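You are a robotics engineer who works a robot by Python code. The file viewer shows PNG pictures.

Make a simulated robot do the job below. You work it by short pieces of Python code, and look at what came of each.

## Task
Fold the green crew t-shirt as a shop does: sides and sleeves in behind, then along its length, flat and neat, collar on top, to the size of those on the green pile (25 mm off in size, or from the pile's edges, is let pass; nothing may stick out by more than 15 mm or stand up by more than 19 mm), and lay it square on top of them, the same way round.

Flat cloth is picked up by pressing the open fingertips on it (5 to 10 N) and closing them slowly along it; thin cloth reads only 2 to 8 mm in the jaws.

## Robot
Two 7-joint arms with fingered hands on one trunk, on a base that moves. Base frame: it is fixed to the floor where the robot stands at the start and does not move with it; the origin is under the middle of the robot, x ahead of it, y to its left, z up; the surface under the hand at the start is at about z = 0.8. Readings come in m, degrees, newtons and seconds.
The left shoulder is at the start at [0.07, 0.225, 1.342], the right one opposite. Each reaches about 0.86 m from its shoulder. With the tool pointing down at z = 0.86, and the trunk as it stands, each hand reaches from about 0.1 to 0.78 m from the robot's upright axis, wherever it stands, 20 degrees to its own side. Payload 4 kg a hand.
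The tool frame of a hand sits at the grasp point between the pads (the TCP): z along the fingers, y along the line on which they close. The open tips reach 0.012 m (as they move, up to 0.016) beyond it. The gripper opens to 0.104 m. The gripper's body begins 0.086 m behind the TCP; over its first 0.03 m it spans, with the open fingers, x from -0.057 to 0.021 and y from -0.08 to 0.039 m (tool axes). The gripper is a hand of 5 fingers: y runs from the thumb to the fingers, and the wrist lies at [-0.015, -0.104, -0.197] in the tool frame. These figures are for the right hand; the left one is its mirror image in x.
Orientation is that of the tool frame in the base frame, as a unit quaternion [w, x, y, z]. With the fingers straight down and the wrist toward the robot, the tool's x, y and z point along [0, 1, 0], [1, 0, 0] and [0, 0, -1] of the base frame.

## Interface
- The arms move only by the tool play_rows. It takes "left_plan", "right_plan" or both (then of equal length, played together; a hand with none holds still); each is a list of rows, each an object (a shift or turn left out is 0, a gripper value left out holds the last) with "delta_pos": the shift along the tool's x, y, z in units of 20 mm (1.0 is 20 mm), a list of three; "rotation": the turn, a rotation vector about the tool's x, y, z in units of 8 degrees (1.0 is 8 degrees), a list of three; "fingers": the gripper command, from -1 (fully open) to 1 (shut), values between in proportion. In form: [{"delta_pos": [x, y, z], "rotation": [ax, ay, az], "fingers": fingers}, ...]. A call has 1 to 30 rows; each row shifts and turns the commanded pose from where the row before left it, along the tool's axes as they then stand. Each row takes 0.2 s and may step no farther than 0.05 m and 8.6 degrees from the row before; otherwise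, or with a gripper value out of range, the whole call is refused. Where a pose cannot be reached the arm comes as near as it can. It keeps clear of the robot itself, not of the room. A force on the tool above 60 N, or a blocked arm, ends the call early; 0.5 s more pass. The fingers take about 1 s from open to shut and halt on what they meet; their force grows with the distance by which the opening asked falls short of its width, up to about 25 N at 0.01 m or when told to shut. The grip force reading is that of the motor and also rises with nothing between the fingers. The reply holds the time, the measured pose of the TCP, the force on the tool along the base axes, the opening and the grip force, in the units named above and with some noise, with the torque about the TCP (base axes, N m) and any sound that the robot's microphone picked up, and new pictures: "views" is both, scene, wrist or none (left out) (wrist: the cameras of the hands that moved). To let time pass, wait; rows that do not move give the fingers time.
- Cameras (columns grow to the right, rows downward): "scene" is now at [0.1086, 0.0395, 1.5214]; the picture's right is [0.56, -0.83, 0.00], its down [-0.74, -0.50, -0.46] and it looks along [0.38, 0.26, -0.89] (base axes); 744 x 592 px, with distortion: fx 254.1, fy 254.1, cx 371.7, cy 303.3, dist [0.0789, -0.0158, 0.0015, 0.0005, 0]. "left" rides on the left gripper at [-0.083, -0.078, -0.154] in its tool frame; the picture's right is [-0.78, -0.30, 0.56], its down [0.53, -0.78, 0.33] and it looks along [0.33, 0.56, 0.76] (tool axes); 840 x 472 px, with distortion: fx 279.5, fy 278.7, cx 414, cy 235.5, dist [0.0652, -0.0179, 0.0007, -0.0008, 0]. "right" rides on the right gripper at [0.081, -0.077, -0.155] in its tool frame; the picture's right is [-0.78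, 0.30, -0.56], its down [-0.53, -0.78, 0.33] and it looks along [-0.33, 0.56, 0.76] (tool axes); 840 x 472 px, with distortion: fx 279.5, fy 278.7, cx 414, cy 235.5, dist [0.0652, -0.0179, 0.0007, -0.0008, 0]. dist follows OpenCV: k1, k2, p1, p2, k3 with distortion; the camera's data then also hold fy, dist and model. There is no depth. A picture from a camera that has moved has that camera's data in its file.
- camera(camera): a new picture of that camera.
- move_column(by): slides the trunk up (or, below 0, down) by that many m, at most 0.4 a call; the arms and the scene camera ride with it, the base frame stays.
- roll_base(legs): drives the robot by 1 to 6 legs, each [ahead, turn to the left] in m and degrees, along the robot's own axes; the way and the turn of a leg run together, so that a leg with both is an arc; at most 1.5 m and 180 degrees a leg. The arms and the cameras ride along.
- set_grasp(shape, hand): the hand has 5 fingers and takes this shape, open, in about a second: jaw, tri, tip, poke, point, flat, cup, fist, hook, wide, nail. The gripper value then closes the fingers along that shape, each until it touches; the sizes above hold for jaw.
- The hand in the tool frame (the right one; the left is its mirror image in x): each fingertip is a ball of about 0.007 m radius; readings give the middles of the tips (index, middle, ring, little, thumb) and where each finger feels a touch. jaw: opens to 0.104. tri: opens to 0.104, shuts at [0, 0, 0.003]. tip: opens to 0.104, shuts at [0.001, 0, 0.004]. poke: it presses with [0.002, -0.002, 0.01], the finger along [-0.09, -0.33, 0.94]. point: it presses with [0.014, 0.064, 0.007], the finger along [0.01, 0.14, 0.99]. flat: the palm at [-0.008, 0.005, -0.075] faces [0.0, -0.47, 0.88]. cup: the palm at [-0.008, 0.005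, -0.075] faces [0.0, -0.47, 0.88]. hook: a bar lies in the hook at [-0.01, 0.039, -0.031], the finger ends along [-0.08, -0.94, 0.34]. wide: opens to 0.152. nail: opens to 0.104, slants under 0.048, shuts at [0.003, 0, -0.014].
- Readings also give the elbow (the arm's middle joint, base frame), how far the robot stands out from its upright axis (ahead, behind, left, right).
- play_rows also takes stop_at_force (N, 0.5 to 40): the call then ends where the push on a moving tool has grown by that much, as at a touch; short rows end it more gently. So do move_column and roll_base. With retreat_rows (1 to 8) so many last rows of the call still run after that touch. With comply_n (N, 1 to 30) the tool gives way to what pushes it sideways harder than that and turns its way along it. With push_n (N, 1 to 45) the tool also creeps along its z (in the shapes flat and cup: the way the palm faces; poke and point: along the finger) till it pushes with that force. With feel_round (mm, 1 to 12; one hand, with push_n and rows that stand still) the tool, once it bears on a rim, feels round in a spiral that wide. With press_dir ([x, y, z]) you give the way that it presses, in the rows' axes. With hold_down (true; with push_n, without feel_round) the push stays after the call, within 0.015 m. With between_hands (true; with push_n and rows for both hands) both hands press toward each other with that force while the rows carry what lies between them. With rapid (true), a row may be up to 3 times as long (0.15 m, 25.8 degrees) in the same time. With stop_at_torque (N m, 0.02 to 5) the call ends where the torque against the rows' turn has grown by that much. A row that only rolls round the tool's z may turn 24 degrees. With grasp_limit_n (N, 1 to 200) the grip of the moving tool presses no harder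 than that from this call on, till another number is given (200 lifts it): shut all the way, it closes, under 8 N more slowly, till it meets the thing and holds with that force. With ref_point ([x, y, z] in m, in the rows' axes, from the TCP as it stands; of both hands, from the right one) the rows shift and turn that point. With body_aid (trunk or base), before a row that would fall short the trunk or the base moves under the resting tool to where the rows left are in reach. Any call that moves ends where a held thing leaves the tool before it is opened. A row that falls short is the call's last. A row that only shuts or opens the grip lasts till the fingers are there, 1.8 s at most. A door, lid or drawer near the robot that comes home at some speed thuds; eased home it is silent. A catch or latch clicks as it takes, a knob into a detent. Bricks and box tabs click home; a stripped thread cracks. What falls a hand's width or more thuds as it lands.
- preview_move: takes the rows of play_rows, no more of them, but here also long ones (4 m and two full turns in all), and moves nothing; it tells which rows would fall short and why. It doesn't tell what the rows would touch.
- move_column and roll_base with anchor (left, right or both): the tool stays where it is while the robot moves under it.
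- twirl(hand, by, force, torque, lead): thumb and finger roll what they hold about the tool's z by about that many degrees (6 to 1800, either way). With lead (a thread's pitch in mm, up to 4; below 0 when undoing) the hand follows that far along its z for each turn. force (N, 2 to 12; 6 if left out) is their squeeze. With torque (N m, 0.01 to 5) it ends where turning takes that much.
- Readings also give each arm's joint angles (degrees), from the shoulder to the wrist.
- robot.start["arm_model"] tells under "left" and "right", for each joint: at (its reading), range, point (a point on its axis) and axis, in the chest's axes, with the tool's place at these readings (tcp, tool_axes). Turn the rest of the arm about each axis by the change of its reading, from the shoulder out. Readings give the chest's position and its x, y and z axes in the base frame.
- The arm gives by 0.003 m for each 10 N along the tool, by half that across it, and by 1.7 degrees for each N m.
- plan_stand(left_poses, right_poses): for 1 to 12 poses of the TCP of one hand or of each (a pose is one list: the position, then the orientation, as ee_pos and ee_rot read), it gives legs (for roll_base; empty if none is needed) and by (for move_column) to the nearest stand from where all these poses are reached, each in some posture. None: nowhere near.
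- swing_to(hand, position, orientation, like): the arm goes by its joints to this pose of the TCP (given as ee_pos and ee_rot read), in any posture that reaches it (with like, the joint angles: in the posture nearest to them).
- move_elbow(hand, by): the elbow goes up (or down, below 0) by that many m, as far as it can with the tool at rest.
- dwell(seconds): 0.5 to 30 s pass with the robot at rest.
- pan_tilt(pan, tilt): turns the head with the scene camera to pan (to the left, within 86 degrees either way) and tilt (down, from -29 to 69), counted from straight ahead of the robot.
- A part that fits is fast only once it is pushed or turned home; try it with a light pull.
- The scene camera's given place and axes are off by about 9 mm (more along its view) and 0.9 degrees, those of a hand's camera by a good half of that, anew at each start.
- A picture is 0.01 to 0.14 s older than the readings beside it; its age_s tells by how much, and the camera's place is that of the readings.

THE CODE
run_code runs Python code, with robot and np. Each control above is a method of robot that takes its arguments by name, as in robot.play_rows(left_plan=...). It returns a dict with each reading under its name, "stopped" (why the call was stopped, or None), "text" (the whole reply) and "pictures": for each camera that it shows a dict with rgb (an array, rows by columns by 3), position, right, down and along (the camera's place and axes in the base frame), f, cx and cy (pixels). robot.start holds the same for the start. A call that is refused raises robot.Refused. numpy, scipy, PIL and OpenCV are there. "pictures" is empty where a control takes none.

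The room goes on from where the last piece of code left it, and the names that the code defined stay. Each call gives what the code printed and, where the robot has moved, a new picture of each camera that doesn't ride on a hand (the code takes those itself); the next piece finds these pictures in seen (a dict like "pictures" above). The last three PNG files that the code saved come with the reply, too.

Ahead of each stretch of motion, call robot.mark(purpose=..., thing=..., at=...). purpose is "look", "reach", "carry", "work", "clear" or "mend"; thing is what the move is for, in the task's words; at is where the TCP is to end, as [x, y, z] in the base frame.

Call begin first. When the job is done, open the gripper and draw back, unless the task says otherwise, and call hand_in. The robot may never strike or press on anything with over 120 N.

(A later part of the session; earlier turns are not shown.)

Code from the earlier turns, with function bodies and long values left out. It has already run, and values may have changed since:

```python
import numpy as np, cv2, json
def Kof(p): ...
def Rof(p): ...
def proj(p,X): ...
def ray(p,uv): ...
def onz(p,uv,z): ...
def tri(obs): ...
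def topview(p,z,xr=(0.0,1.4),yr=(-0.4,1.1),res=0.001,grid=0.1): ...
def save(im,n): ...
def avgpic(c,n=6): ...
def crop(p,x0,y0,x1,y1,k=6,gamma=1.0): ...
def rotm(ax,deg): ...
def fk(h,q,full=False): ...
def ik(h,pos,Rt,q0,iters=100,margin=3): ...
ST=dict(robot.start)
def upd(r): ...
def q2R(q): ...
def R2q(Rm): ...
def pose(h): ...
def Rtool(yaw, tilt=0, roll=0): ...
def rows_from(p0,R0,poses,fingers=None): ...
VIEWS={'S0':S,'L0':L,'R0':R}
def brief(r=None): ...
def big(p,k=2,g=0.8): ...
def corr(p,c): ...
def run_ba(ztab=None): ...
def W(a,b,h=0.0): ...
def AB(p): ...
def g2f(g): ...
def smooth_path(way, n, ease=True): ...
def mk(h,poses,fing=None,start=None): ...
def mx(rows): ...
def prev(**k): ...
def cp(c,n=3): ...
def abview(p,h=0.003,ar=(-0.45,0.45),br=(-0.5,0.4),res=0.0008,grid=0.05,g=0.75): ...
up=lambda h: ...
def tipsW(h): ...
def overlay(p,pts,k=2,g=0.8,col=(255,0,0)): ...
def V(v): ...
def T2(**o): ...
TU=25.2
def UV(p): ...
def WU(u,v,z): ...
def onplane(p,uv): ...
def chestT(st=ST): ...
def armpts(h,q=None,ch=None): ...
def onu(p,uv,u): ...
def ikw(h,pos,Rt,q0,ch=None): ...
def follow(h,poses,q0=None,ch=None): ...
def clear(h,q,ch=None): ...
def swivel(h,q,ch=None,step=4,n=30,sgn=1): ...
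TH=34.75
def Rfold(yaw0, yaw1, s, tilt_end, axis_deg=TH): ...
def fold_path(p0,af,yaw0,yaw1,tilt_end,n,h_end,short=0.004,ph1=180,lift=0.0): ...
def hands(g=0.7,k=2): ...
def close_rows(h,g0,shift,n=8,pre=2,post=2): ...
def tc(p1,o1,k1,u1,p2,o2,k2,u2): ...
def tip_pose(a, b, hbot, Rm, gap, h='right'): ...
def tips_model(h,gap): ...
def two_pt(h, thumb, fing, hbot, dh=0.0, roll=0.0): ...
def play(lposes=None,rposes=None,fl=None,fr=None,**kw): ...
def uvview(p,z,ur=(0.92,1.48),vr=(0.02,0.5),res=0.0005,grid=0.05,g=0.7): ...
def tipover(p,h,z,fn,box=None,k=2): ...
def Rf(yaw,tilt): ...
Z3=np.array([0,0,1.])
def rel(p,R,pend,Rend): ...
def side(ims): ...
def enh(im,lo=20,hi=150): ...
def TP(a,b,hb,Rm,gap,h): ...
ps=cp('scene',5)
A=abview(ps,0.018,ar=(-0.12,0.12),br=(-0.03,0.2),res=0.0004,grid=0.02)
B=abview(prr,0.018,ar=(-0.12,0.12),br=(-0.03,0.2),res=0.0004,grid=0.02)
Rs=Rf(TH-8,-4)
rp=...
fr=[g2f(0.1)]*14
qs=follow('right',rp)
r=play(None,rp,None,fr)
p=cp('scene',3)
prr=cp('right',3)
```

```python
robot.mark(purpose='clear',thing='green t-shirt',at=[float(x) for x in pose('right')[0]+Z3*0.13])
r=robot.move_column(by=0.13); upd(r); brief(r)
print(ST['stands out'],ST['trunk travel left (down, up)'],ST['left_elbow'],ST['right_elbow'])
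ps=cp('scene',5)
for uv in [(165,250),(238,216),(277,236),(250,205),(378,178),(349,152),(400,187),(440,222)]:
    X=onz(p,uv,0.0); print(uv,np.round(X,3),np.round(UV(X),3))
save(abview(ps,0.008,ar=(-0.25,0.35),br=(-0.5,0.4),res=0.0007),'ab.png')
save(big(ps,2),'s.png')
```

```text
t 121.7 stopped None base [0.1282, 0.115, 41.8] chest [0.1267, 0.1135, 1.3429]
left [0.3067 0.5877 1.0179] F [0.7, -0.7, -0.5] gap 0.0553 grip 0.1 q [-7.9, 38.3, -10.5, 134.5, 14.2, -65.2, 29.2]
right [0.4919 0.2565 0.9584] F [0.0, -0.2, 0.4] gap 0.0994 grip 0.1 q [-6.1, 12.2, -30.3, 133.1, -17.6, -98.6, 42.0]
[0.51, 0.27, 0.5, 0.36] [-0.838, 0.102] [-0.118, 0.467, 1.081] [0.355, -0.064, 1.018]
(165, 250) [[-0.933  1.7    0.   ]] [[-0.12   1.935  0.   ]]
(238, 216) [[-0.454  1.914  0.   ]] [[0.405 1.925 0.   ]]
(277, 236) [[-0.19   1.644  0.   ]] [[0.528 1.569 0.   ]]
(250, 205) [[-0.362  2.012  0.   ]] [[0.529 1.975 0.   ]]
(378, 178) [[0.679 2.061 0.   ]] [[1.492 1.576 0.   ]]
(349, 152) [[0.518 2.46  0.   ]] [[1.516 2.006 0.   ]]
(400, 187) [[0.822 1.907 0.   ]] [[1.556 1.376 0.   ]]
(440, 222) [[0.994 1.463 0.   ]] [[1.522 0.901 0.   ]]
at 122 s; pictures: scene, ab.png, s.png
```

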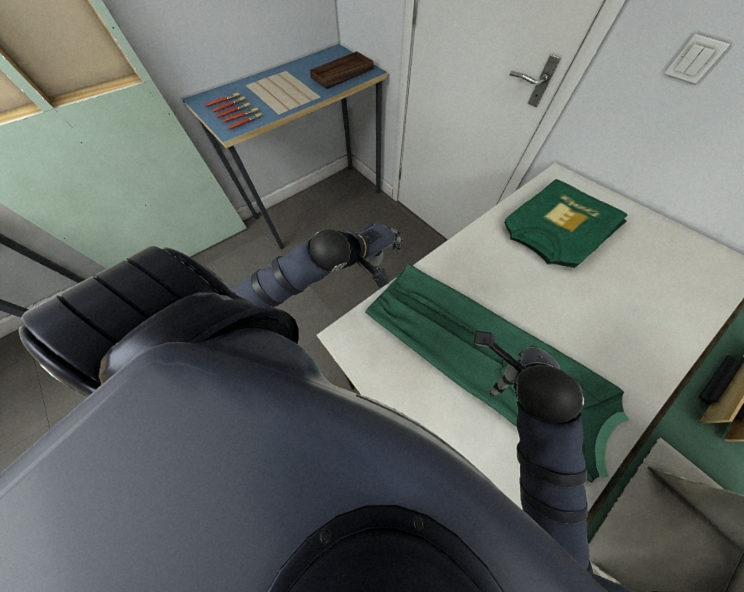

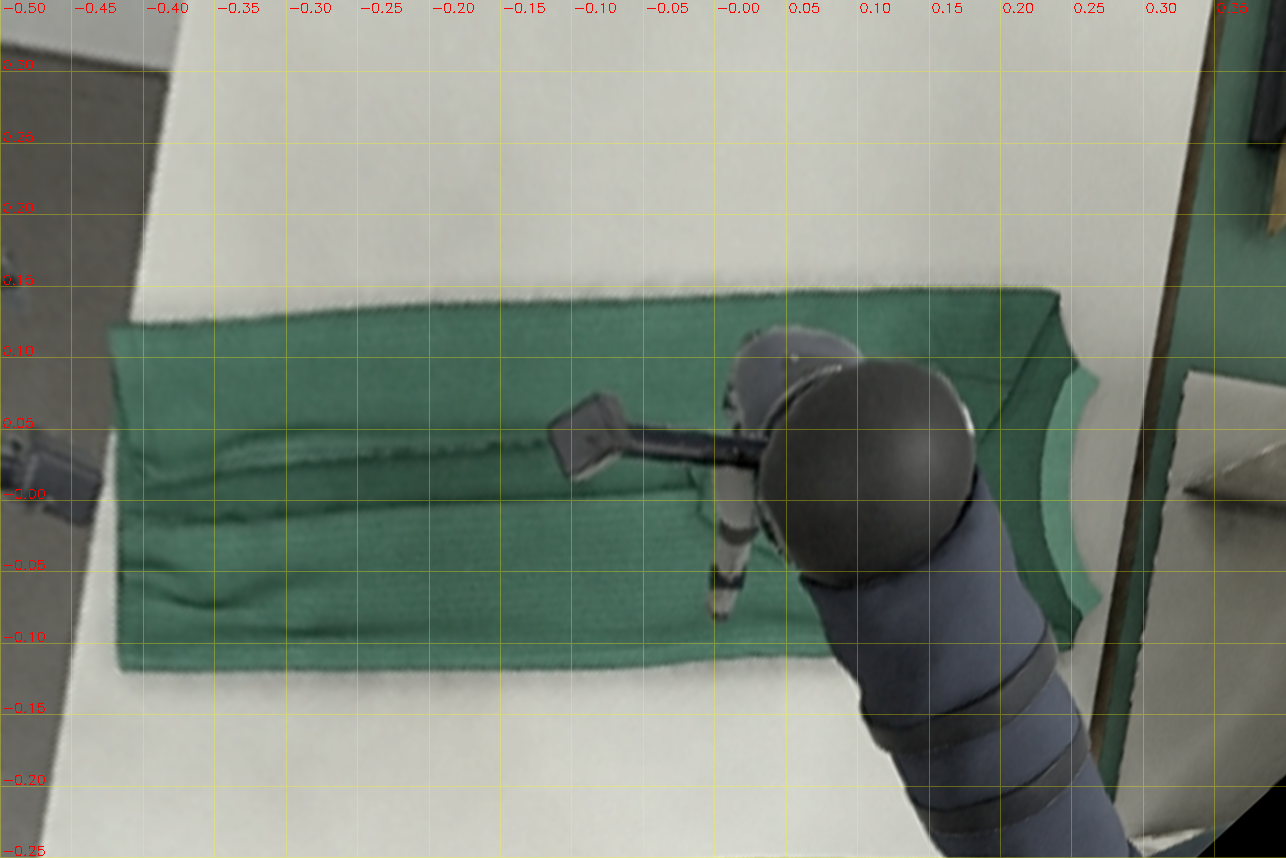

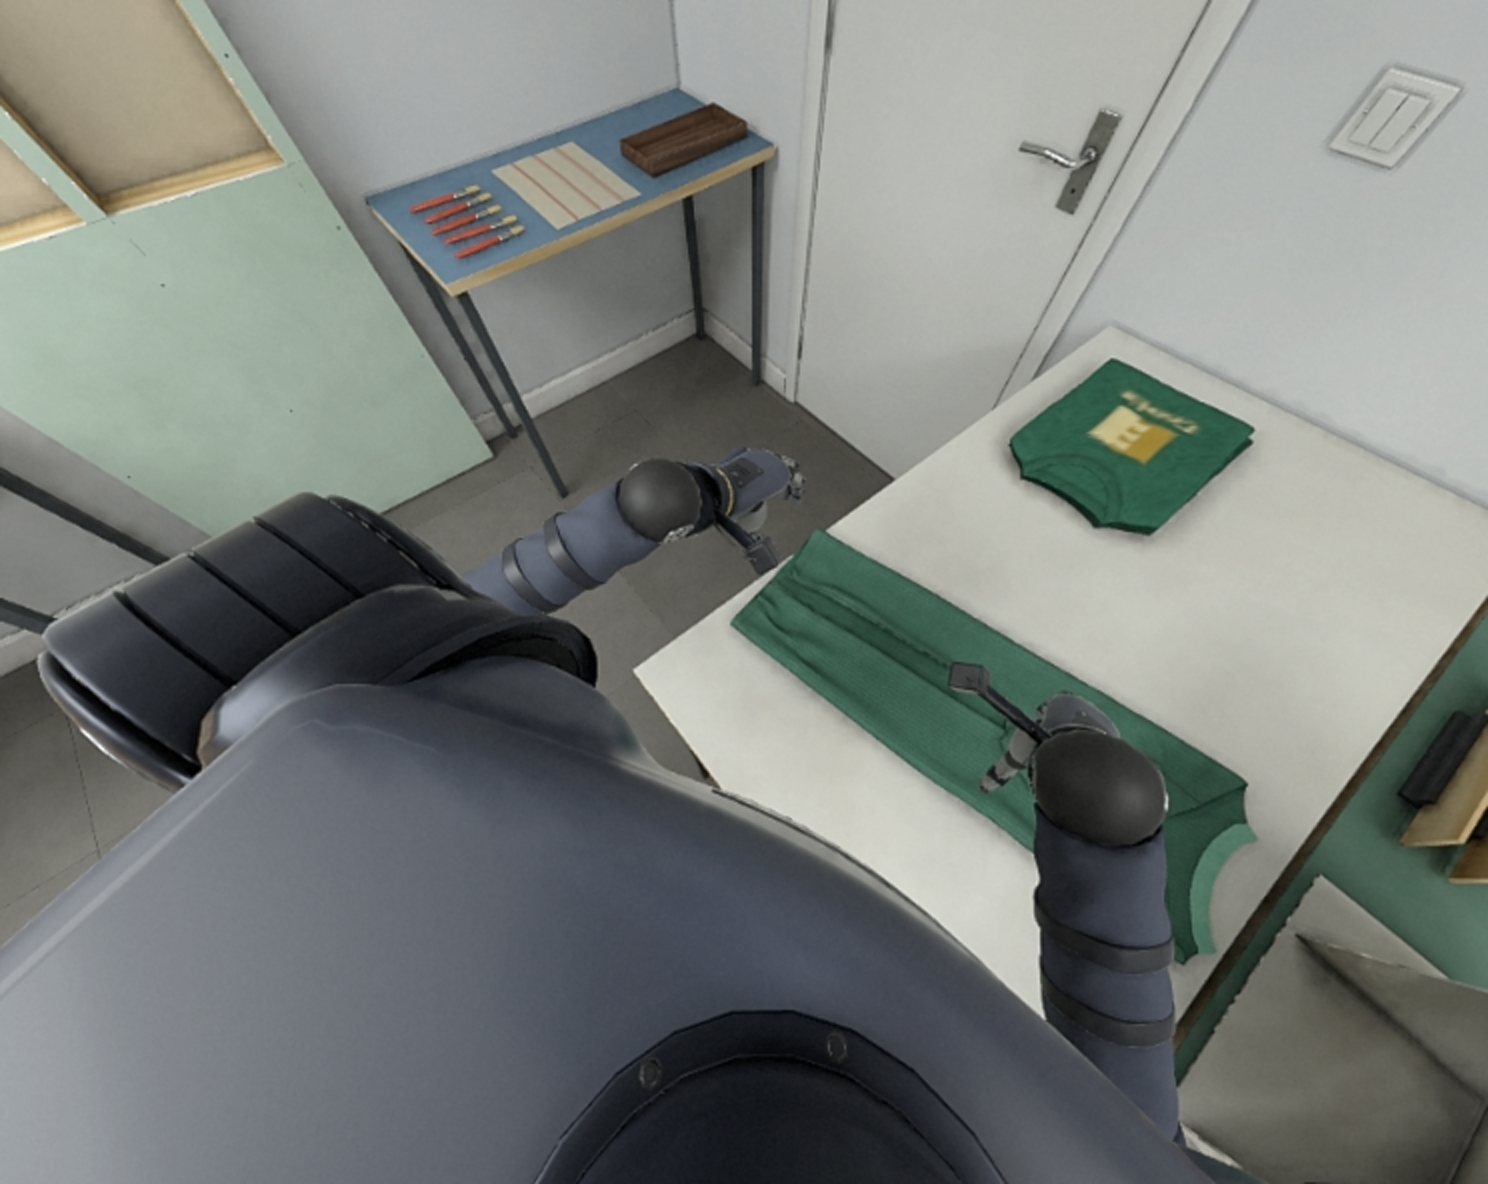

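```python
for k,v in VIEWS.items():
    try: print(k, np.round(v['position'],2), np.round(v['along'],2))
    except Exception as e: print(k,type(v), list(v.keys()) if hasattr(v,'keys') else '')
for uv in [(0,237),(80,280),(0,303),(25,312)]:
    d=ray(ps,uv); d=d[1] if isinstance(d,tuple) else d
    d=np.ravel(d); print(uv,np.round(d,3), 'az rel u',round(np.degrees(np.arctan2(d[1],d[0]))-TU,1), np.round(UV(onz(ps,uv,0.0)),2), np.round(UV(onz(ps,uv,0.7)),2))
```

```text
S0 [0.11 0.04 1.52] [ 0.38  0.26 -0.89]
L0 [0.24 0.27 1.17] [ 0.56  0.33 -0.76]
R0 [0.53 0.09 1.28] [ 0.56 -0.33 -0.76]
S1 [0.11 0.15 1.52] [ 0.11  0.45 -0.89]
L1 [0.06 0.41 1.17] [ 0.19  0.62 -0.76]
R1 [0.39 0.47 1.28] [ 0.64  0.12 -0.76]
L2 [0.16 0.36 1.01] [ 0.26  0.59 -0.76]
R2 [0.27 0.13 1.01] [ 0.58 -0.29 -0.76]
S2 [0.11 0.15 1.52] [ 0.11  0.45 -0.89]
S3 [0.18 0.21 1.52] [ 0.11  0.45 -0.89]
R3 [0.53 0.42 1.06] [ 0.64 -0.   -0.76]
L3 [0.42 0.52 1.05] [ 0.26  0.59 -0.77]
(0, 237) [-0.678  0.588 -0.44 ] az rel u 113.9 [[-1.02  2.98  0.  ]] [[-0.44  1.67  0.7 ]]
(80, 280) [-0.628  0.542 -0.559] az rel u 114.0 [[-0.68  2.19  0.  ]] [[-0.26  1.24  0.7 ]]
(0, 303) [-0.718  0.473 -0.511] az rel u 121.4 [[-1.1   2.32  0.  ]] [[-0.49  1.31  0.7 ]]
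(25, 312) [-0.702  0.462 -0.543] az rel u 121.5 [[-0.99  2.14  0.  ]] [[-0.43  1.21  0.7 ]]
at 122 s; pictures: none, as the robot has not moved
```

```python
robot.mark(purpose='reach',thing='green t-shirt (hem)',at=[float(x) for x in W(-0.09,-0.39,0.1)])
r=robot.roll_base(legs=[[-0.17,0],[0,103.4]]); upd(r); brief(r)
r=robot.pan_tilt(pan=0,tilt=55); upd(r)
ps=cp('scene',3); save(big(ps,2),'s.png')
x,y,hd=ST['robot x, y, heading']; print(np.round(UV(np.array([x,y,0])),3),hd-TU)
```

```text
t 127.6 stopped None base [-0.0022, -0.0019, 144.5] chest [-0.0033, -0.0031, 1.3429]
left [-0.5049  0.0691  1.0181] F [0.3, -0.7, 1.7] gap 0.0553 grip 0.1 q [-8.0, 38.3, -10.5, 134.6, 14.2, -65.1, 29.2]
right [-0.2225  0.3227  0.9589] F [-0.4, -0.4, 0.0] gap 0.0994 grip 0.1 q [-6.1, 12.2, -30.2, 133.1, -17.5, -98.7, 41.9]
[-0.003 -0.001  0.   ] 119.2
at 129 s; pictures: scene, s.png
```

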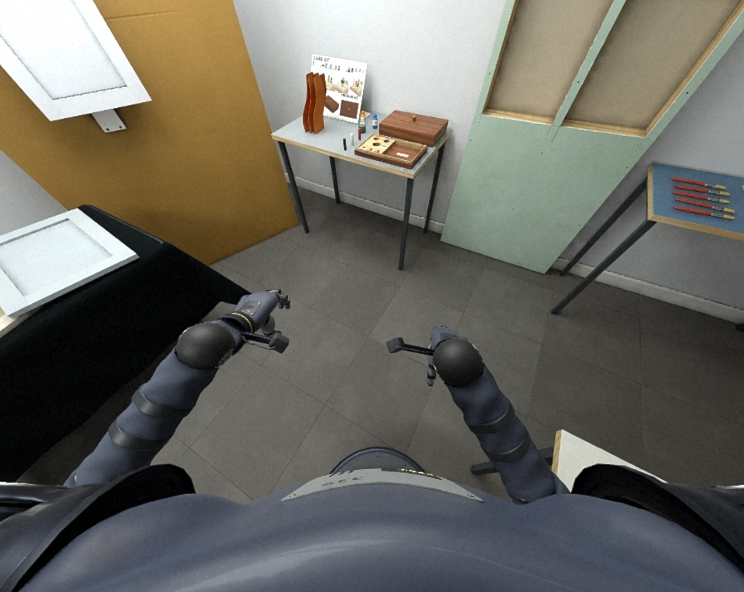

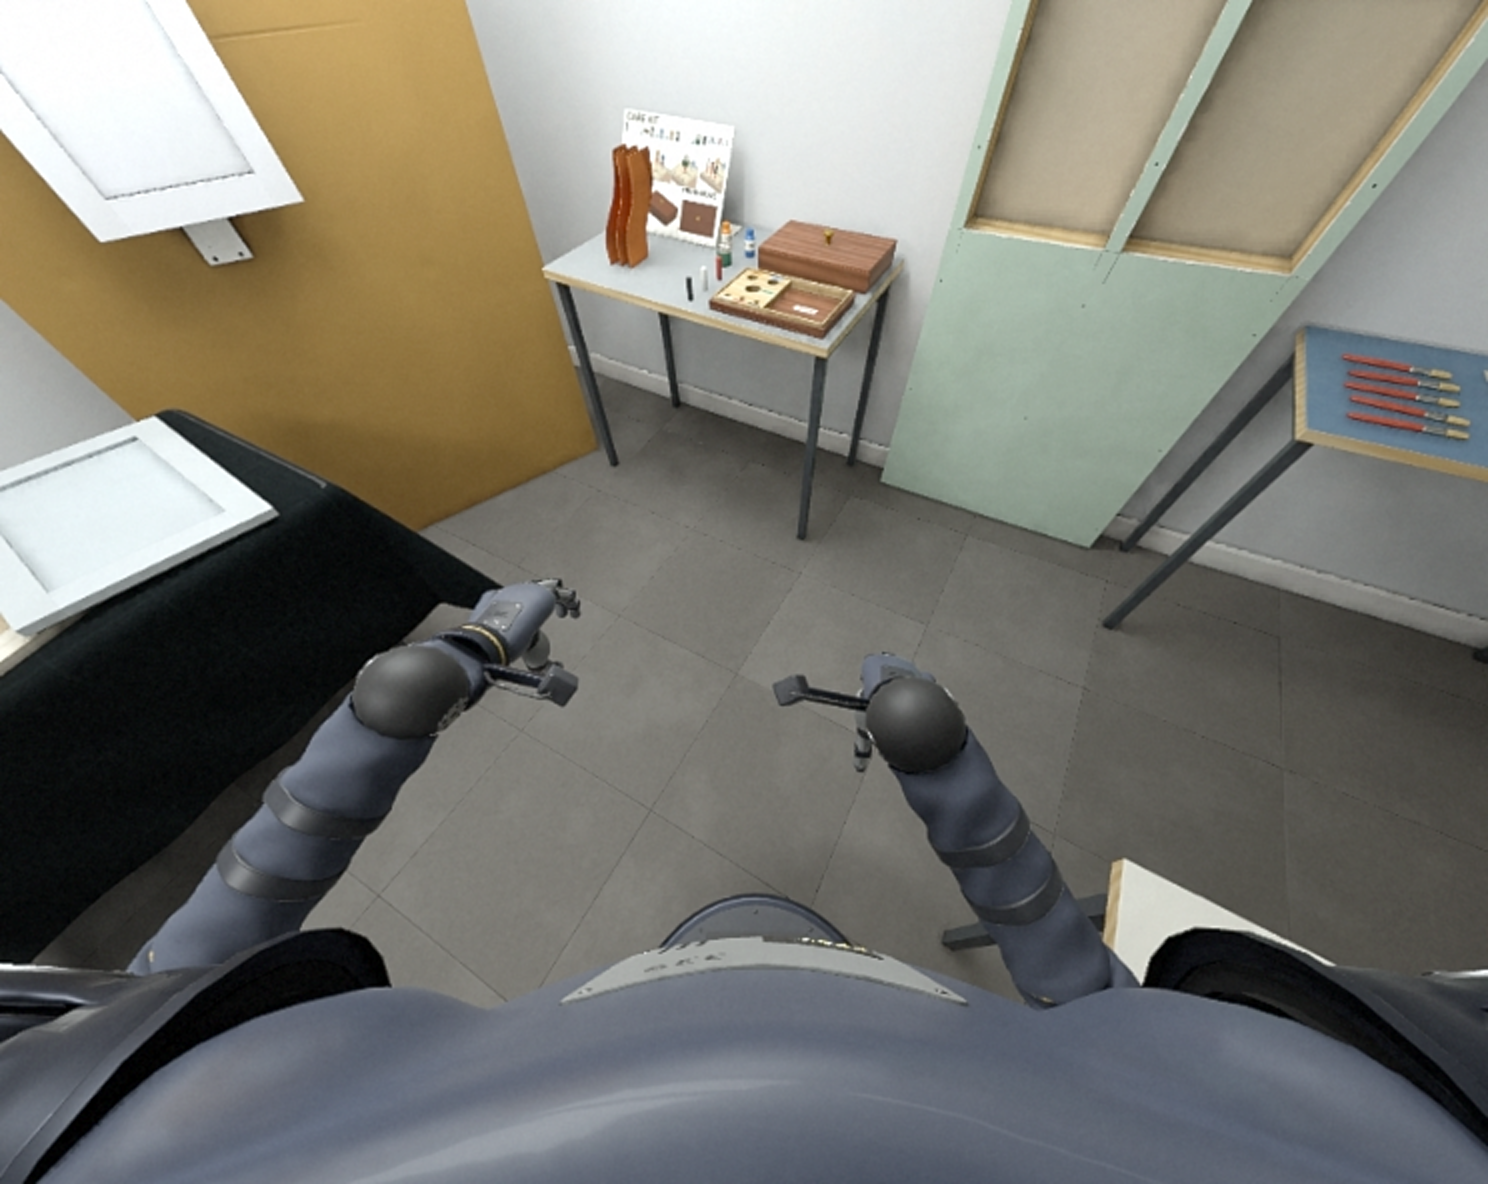

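```python
for nm,uv,z in [('small table leg',(401,269),0),('small table corner',(412,176),0.75),('drape foot',(255,296),0),('drape foot2',(20,480),0),('drape top corner',(165,243),0.76),('panel corner',(138,257),0.8),('panel corner2',(12,318),0.8),('my leg',(473,470),0),('my corner',(562,430),0.8005),('blue leg',(553,313),0),('blue corner',(648,219),0.75),('green panel',(546,273),0)]:
    print(nm,np.round(UV(onz(ps,uv,z)),3))
```

```text
small table leg [[-0.58   1.462  0.   ]]
small table corner [[-0.587  1.487  0.75 ]]
drape foot [[-1.436  0.682  0.   ]]
drape foot2 [[-1.603 -0.668  0.   ]]
drape top corner [[-1.316  0.431  0.76 ]]
panel corner [[-1.269  0.309  0.8  ]]
panel corner2 [[-1.349 -0.06   0.8  ]]
my leg [[0.309 0.405 0.   ]]
my corner [[0.286 0.444 0.8  ]]
blue leg [[ 0.521  1.575 -0.   ]]
blue corner [[0.513 1.587 0.75 ]]
green panel [[0.423 1.943 0.   ]]
at 129 s; pictures: none, as the robot has not moved
```

```python
def baseUV():
    x,y,hd=ST['robot x, y, heading']; q=np.ravel(UV(np.array([x,y,0]))); return q[0],q[1],hd-TU
def arc_to(u1,v1):
    u0,v0,h0=baseUV()
    ch=np.hypot(u1-u0,v1-v0); d=np.degrees(np.arctan2(v1-v0,u1-u0)); t=2*((d-h0+180)%360-180)
    L=ch if abs(t)<1e-6 else ch*np.radians(abs(t)/2)/np.sin(np.radians(abs(t)/2))
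    return float(L),float(t),float(h0+t)
L_,t_,h_=arc_to(0.62,1.04); print(L_,t_,h_)
r=robot.roll_base(legs=[[L_,t_],[0,-90-h_]]); upd(r); brief(r); print(baseUV())
ps=cp('scene',5); save(big(ps,2),'s.png')
save(uvview(ps,0.806,ur=(0.25,1.55),vr=(-0.35,0.55),res=0.001),'uv.png')
```

```text
1.467558844814194 -120.19222958010243 -0.9922295801024319
t 139.8 stopped None base [0.1346, 1.1583, -67.7] chest [0.1387, 1.1589, 1.3429]
left [0.5245 0.8302 1.0179] F [-1.3, 0.0, -0.8] gap 0.0553 grip 0.0 q [-7.9, 38.2, -10.6, 134.5, 14.1, -65.2, 29.2]
right [0.1502 0.7662 0.959 ] F [-1.0, -1.0, -0.5] gap 0.0994 grip 0.0 q [-6.2, 12.2, -30.1, 133.2, -17.4, -98.6, 41.9]
(np.float64(0.6149698746817499), np.float64(0.9907512822267318), -92.9)
at 140 s; pictures: scene, s.png, uv.png
```

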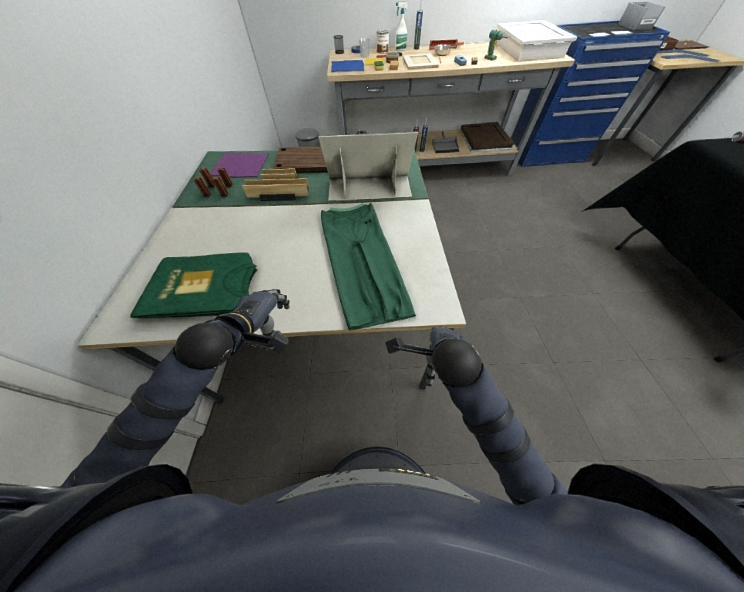

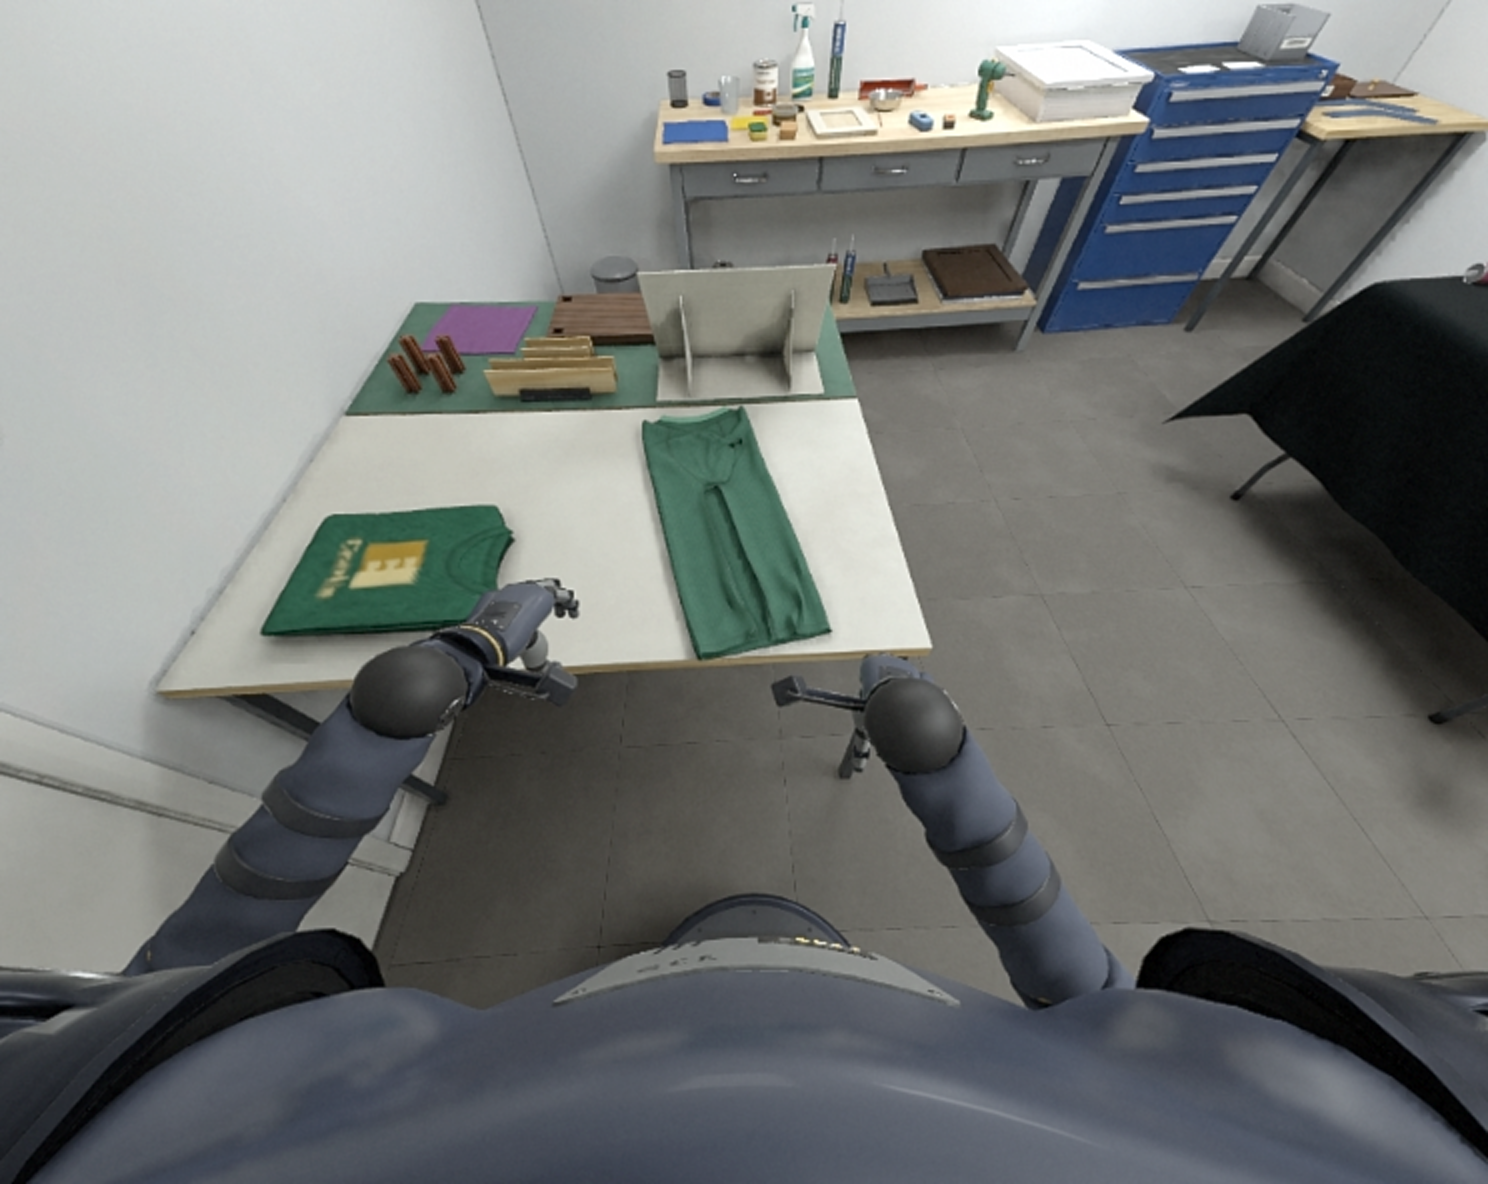

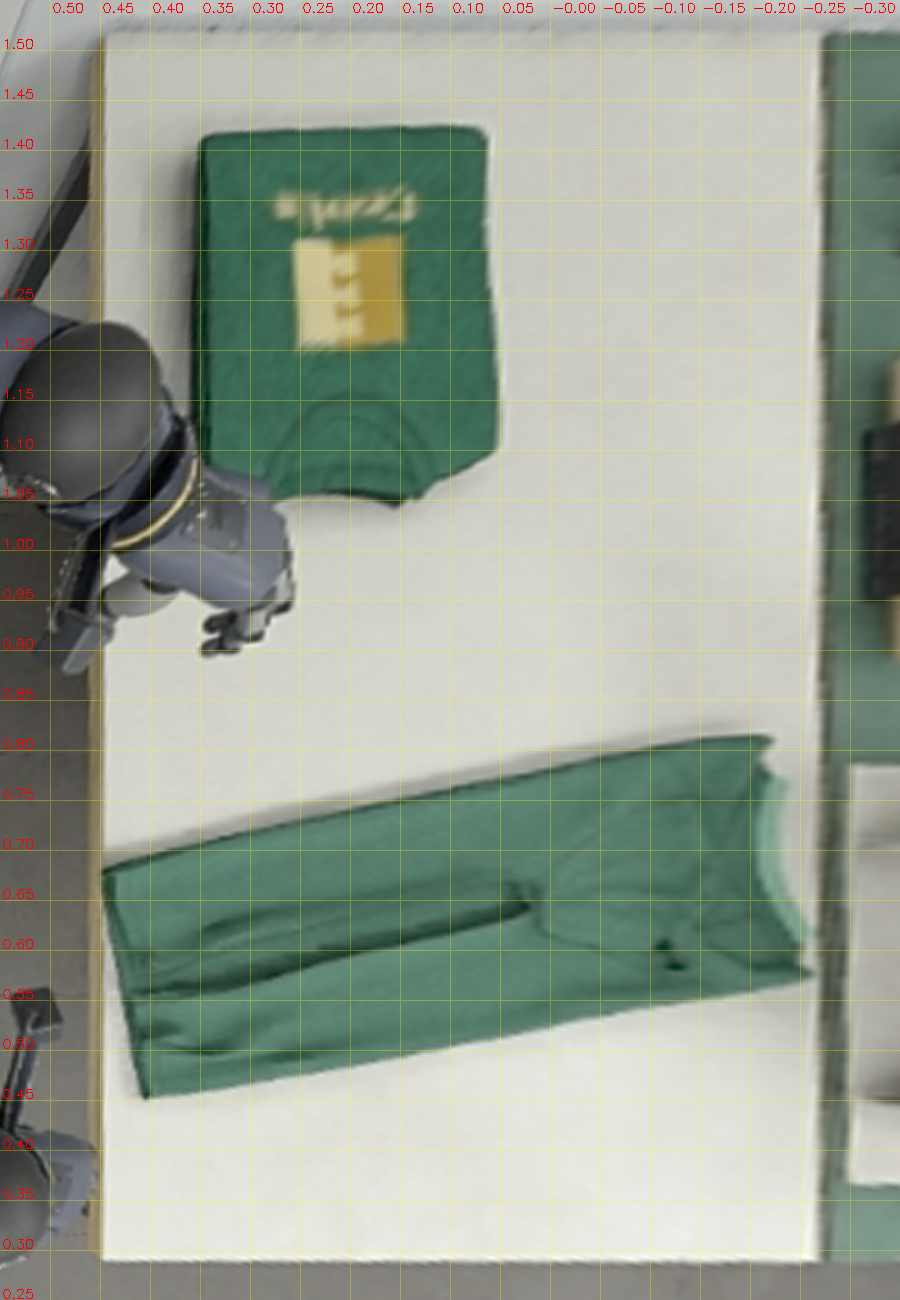

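```python
ps=cp('scene',9); pll=cp('left',5); prr=cp('right',5)
VIEWS['S4']=ps; VIEWS['L4']=pll; VIEWS['R4']=prr
save(enh(crop(ps,300,190,440,345,k=8),10,230),'a.png')
save(big(pll,2,0.7),'l.png'); save(big(prr,2,0.7),'r.png')
```

```text
at 140 s; pictures: a.png, l.png, r.png
```

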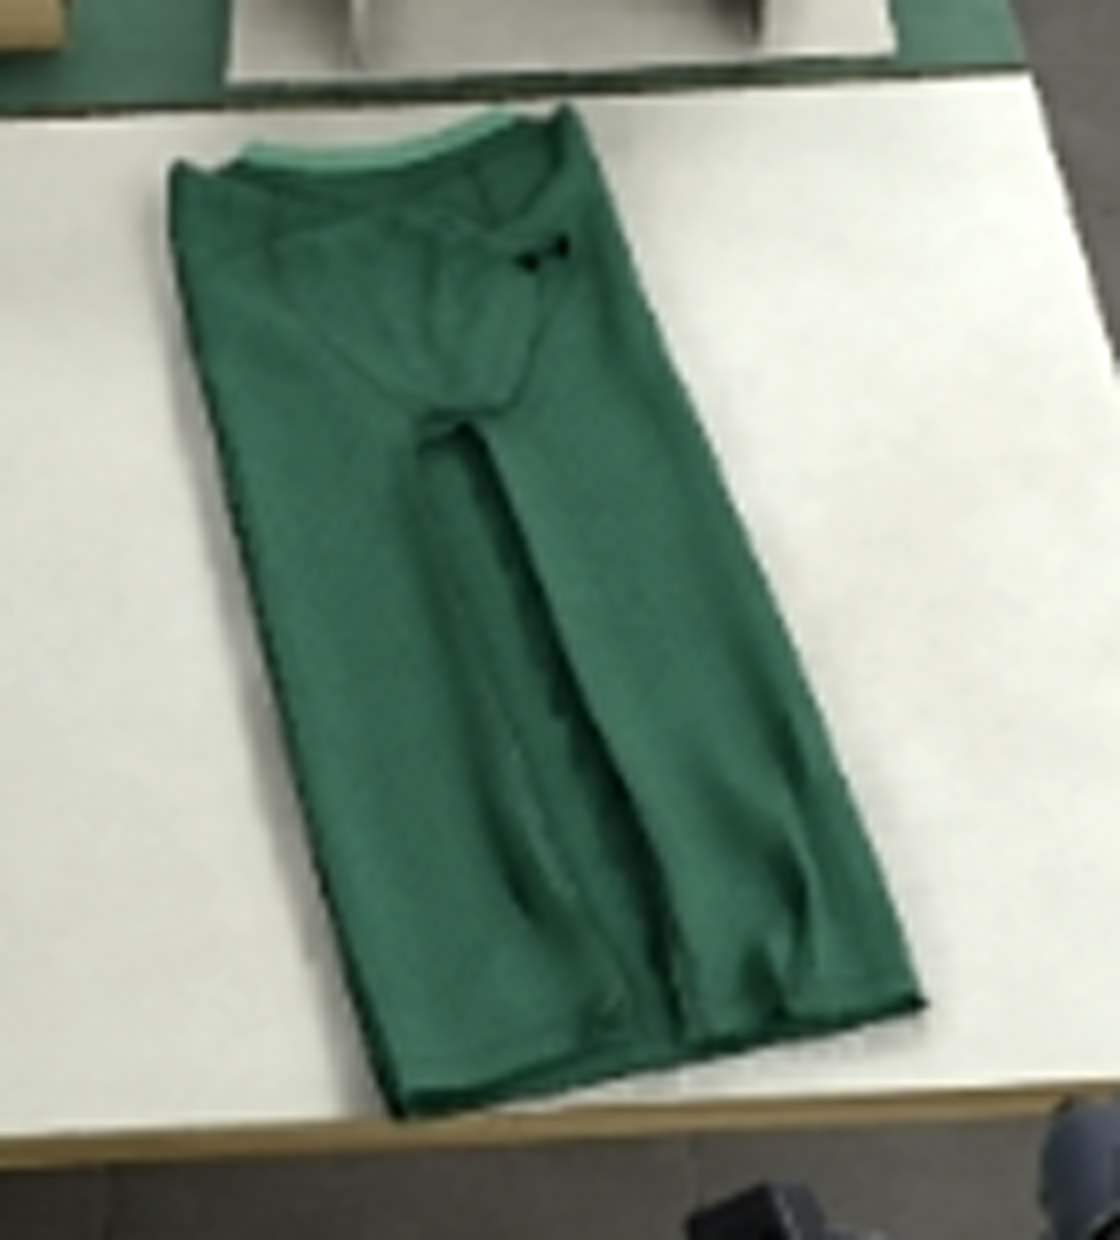

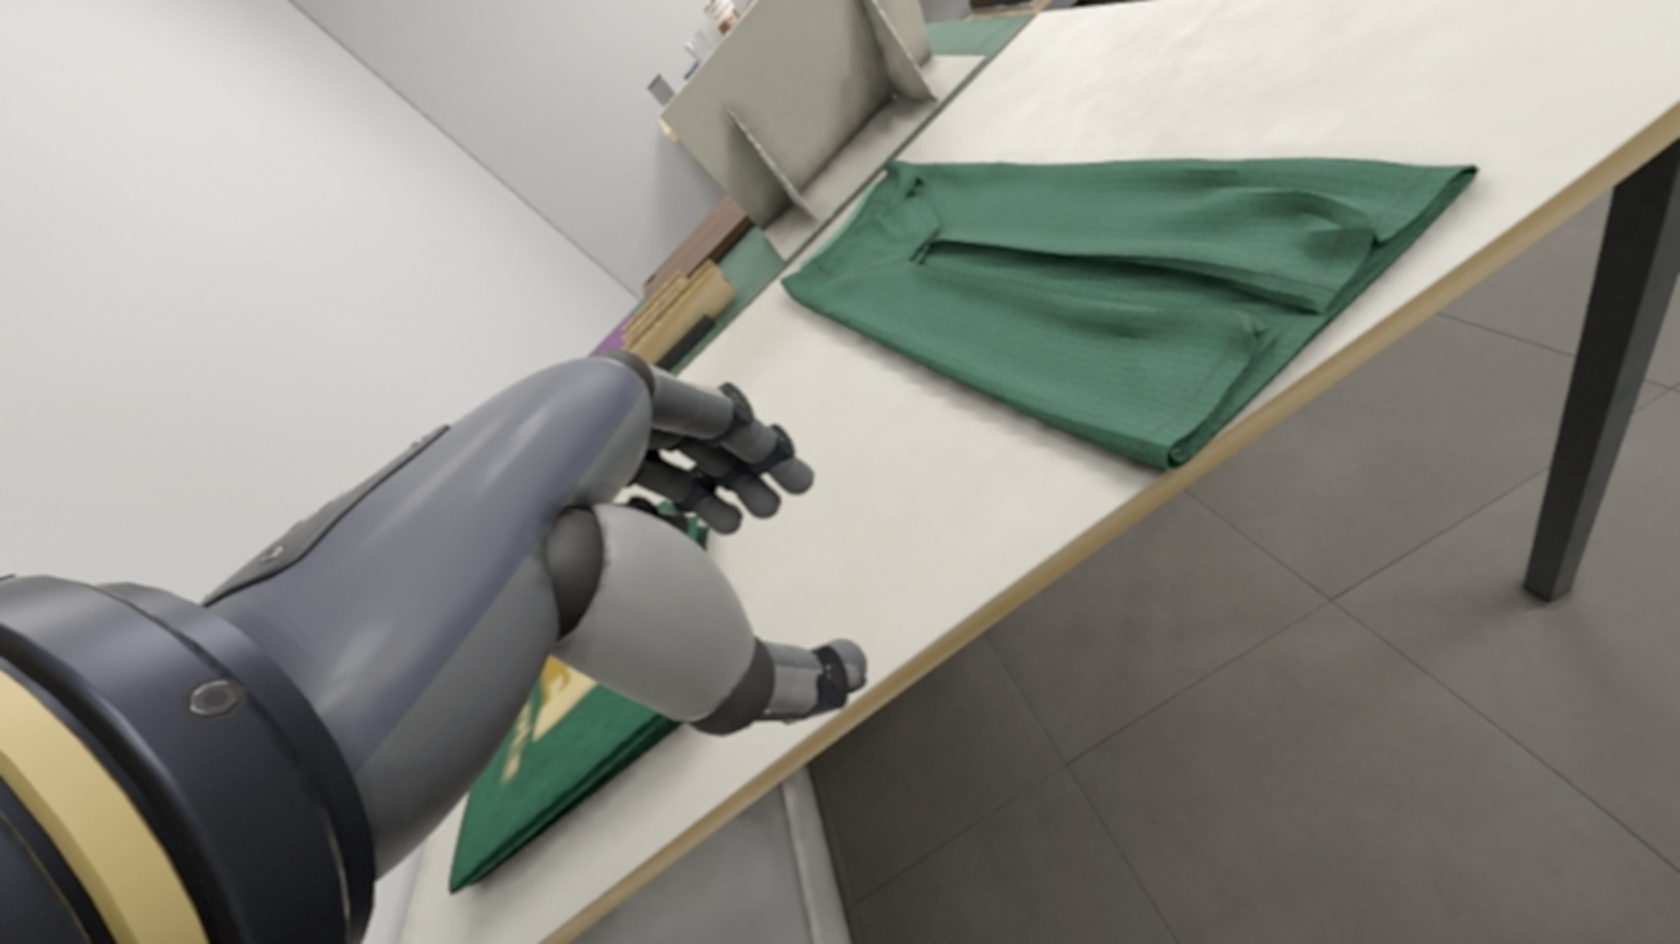

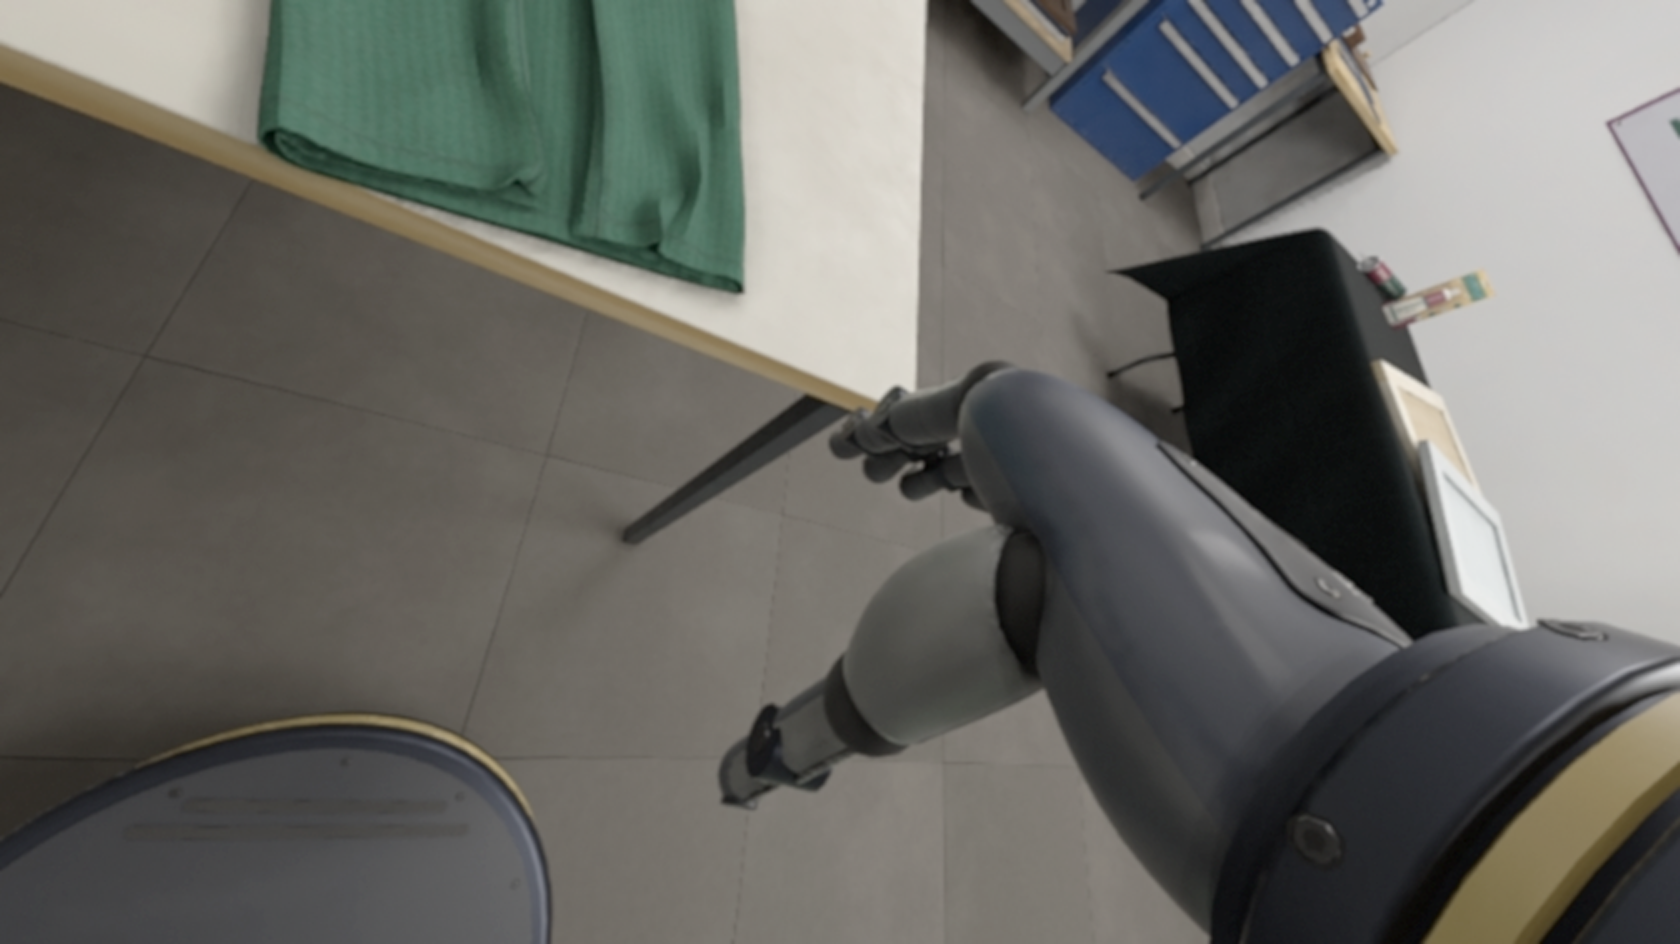

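```python
VIEWS['S3b']=p
print(np.round(p['position'],3))
def cropg(pp,x0,y0,x1,y1,k=8,lo=5,hi=200):
    im=np.array(pp['rgb'])[y0:y1,x0:x1]
    im=cv2.resize(im,None,fx=k,fy=k,interpolation=cv2.INTER_CUBIC)
    im=enh(im,lo,hi).copy()
    for x in range((x0//10+1)*10,x1,10):
        X=int((x-x0+0.5)*k); cv2.line(im,(X,0),(X,8),(255,0,0),1); cv2.putText(im,str(x),(X-12,22),cv2.FONT_HERSHEY_SIMPLEX,0.4,(255,0,0),1)
    for y in range((y0//10+1)*10,y1,10):
        Y=int((y-y0+0.5)*k); cv2.line(im,(0,Y),(8,Y),(255,0,0),1); cv2.putText(im,str(y),(10,Y+4),cv2.FONT_HERSHEY_SIMPLEX,0.4,(255,0,0),1)
    return im
save(cropg(ps,120,240,270,330,10),'a.png')
save(cropg(p,515,135,675,250,10),'b.png')
save(side([uvview(ps,0.834,ur=(0.98,1.44),vr=(0.04,0.42),res=0.0005,grid=0.02),uvview(p,0.834,ur=(0.98,1.44),vr=(0.04,0.42),res=0.0005,grid=0.02)]),'c.png')
```

```text
[0.18  0.203 1.41 ]
at 140 s; pictures: a.png, b.png, c.png
```

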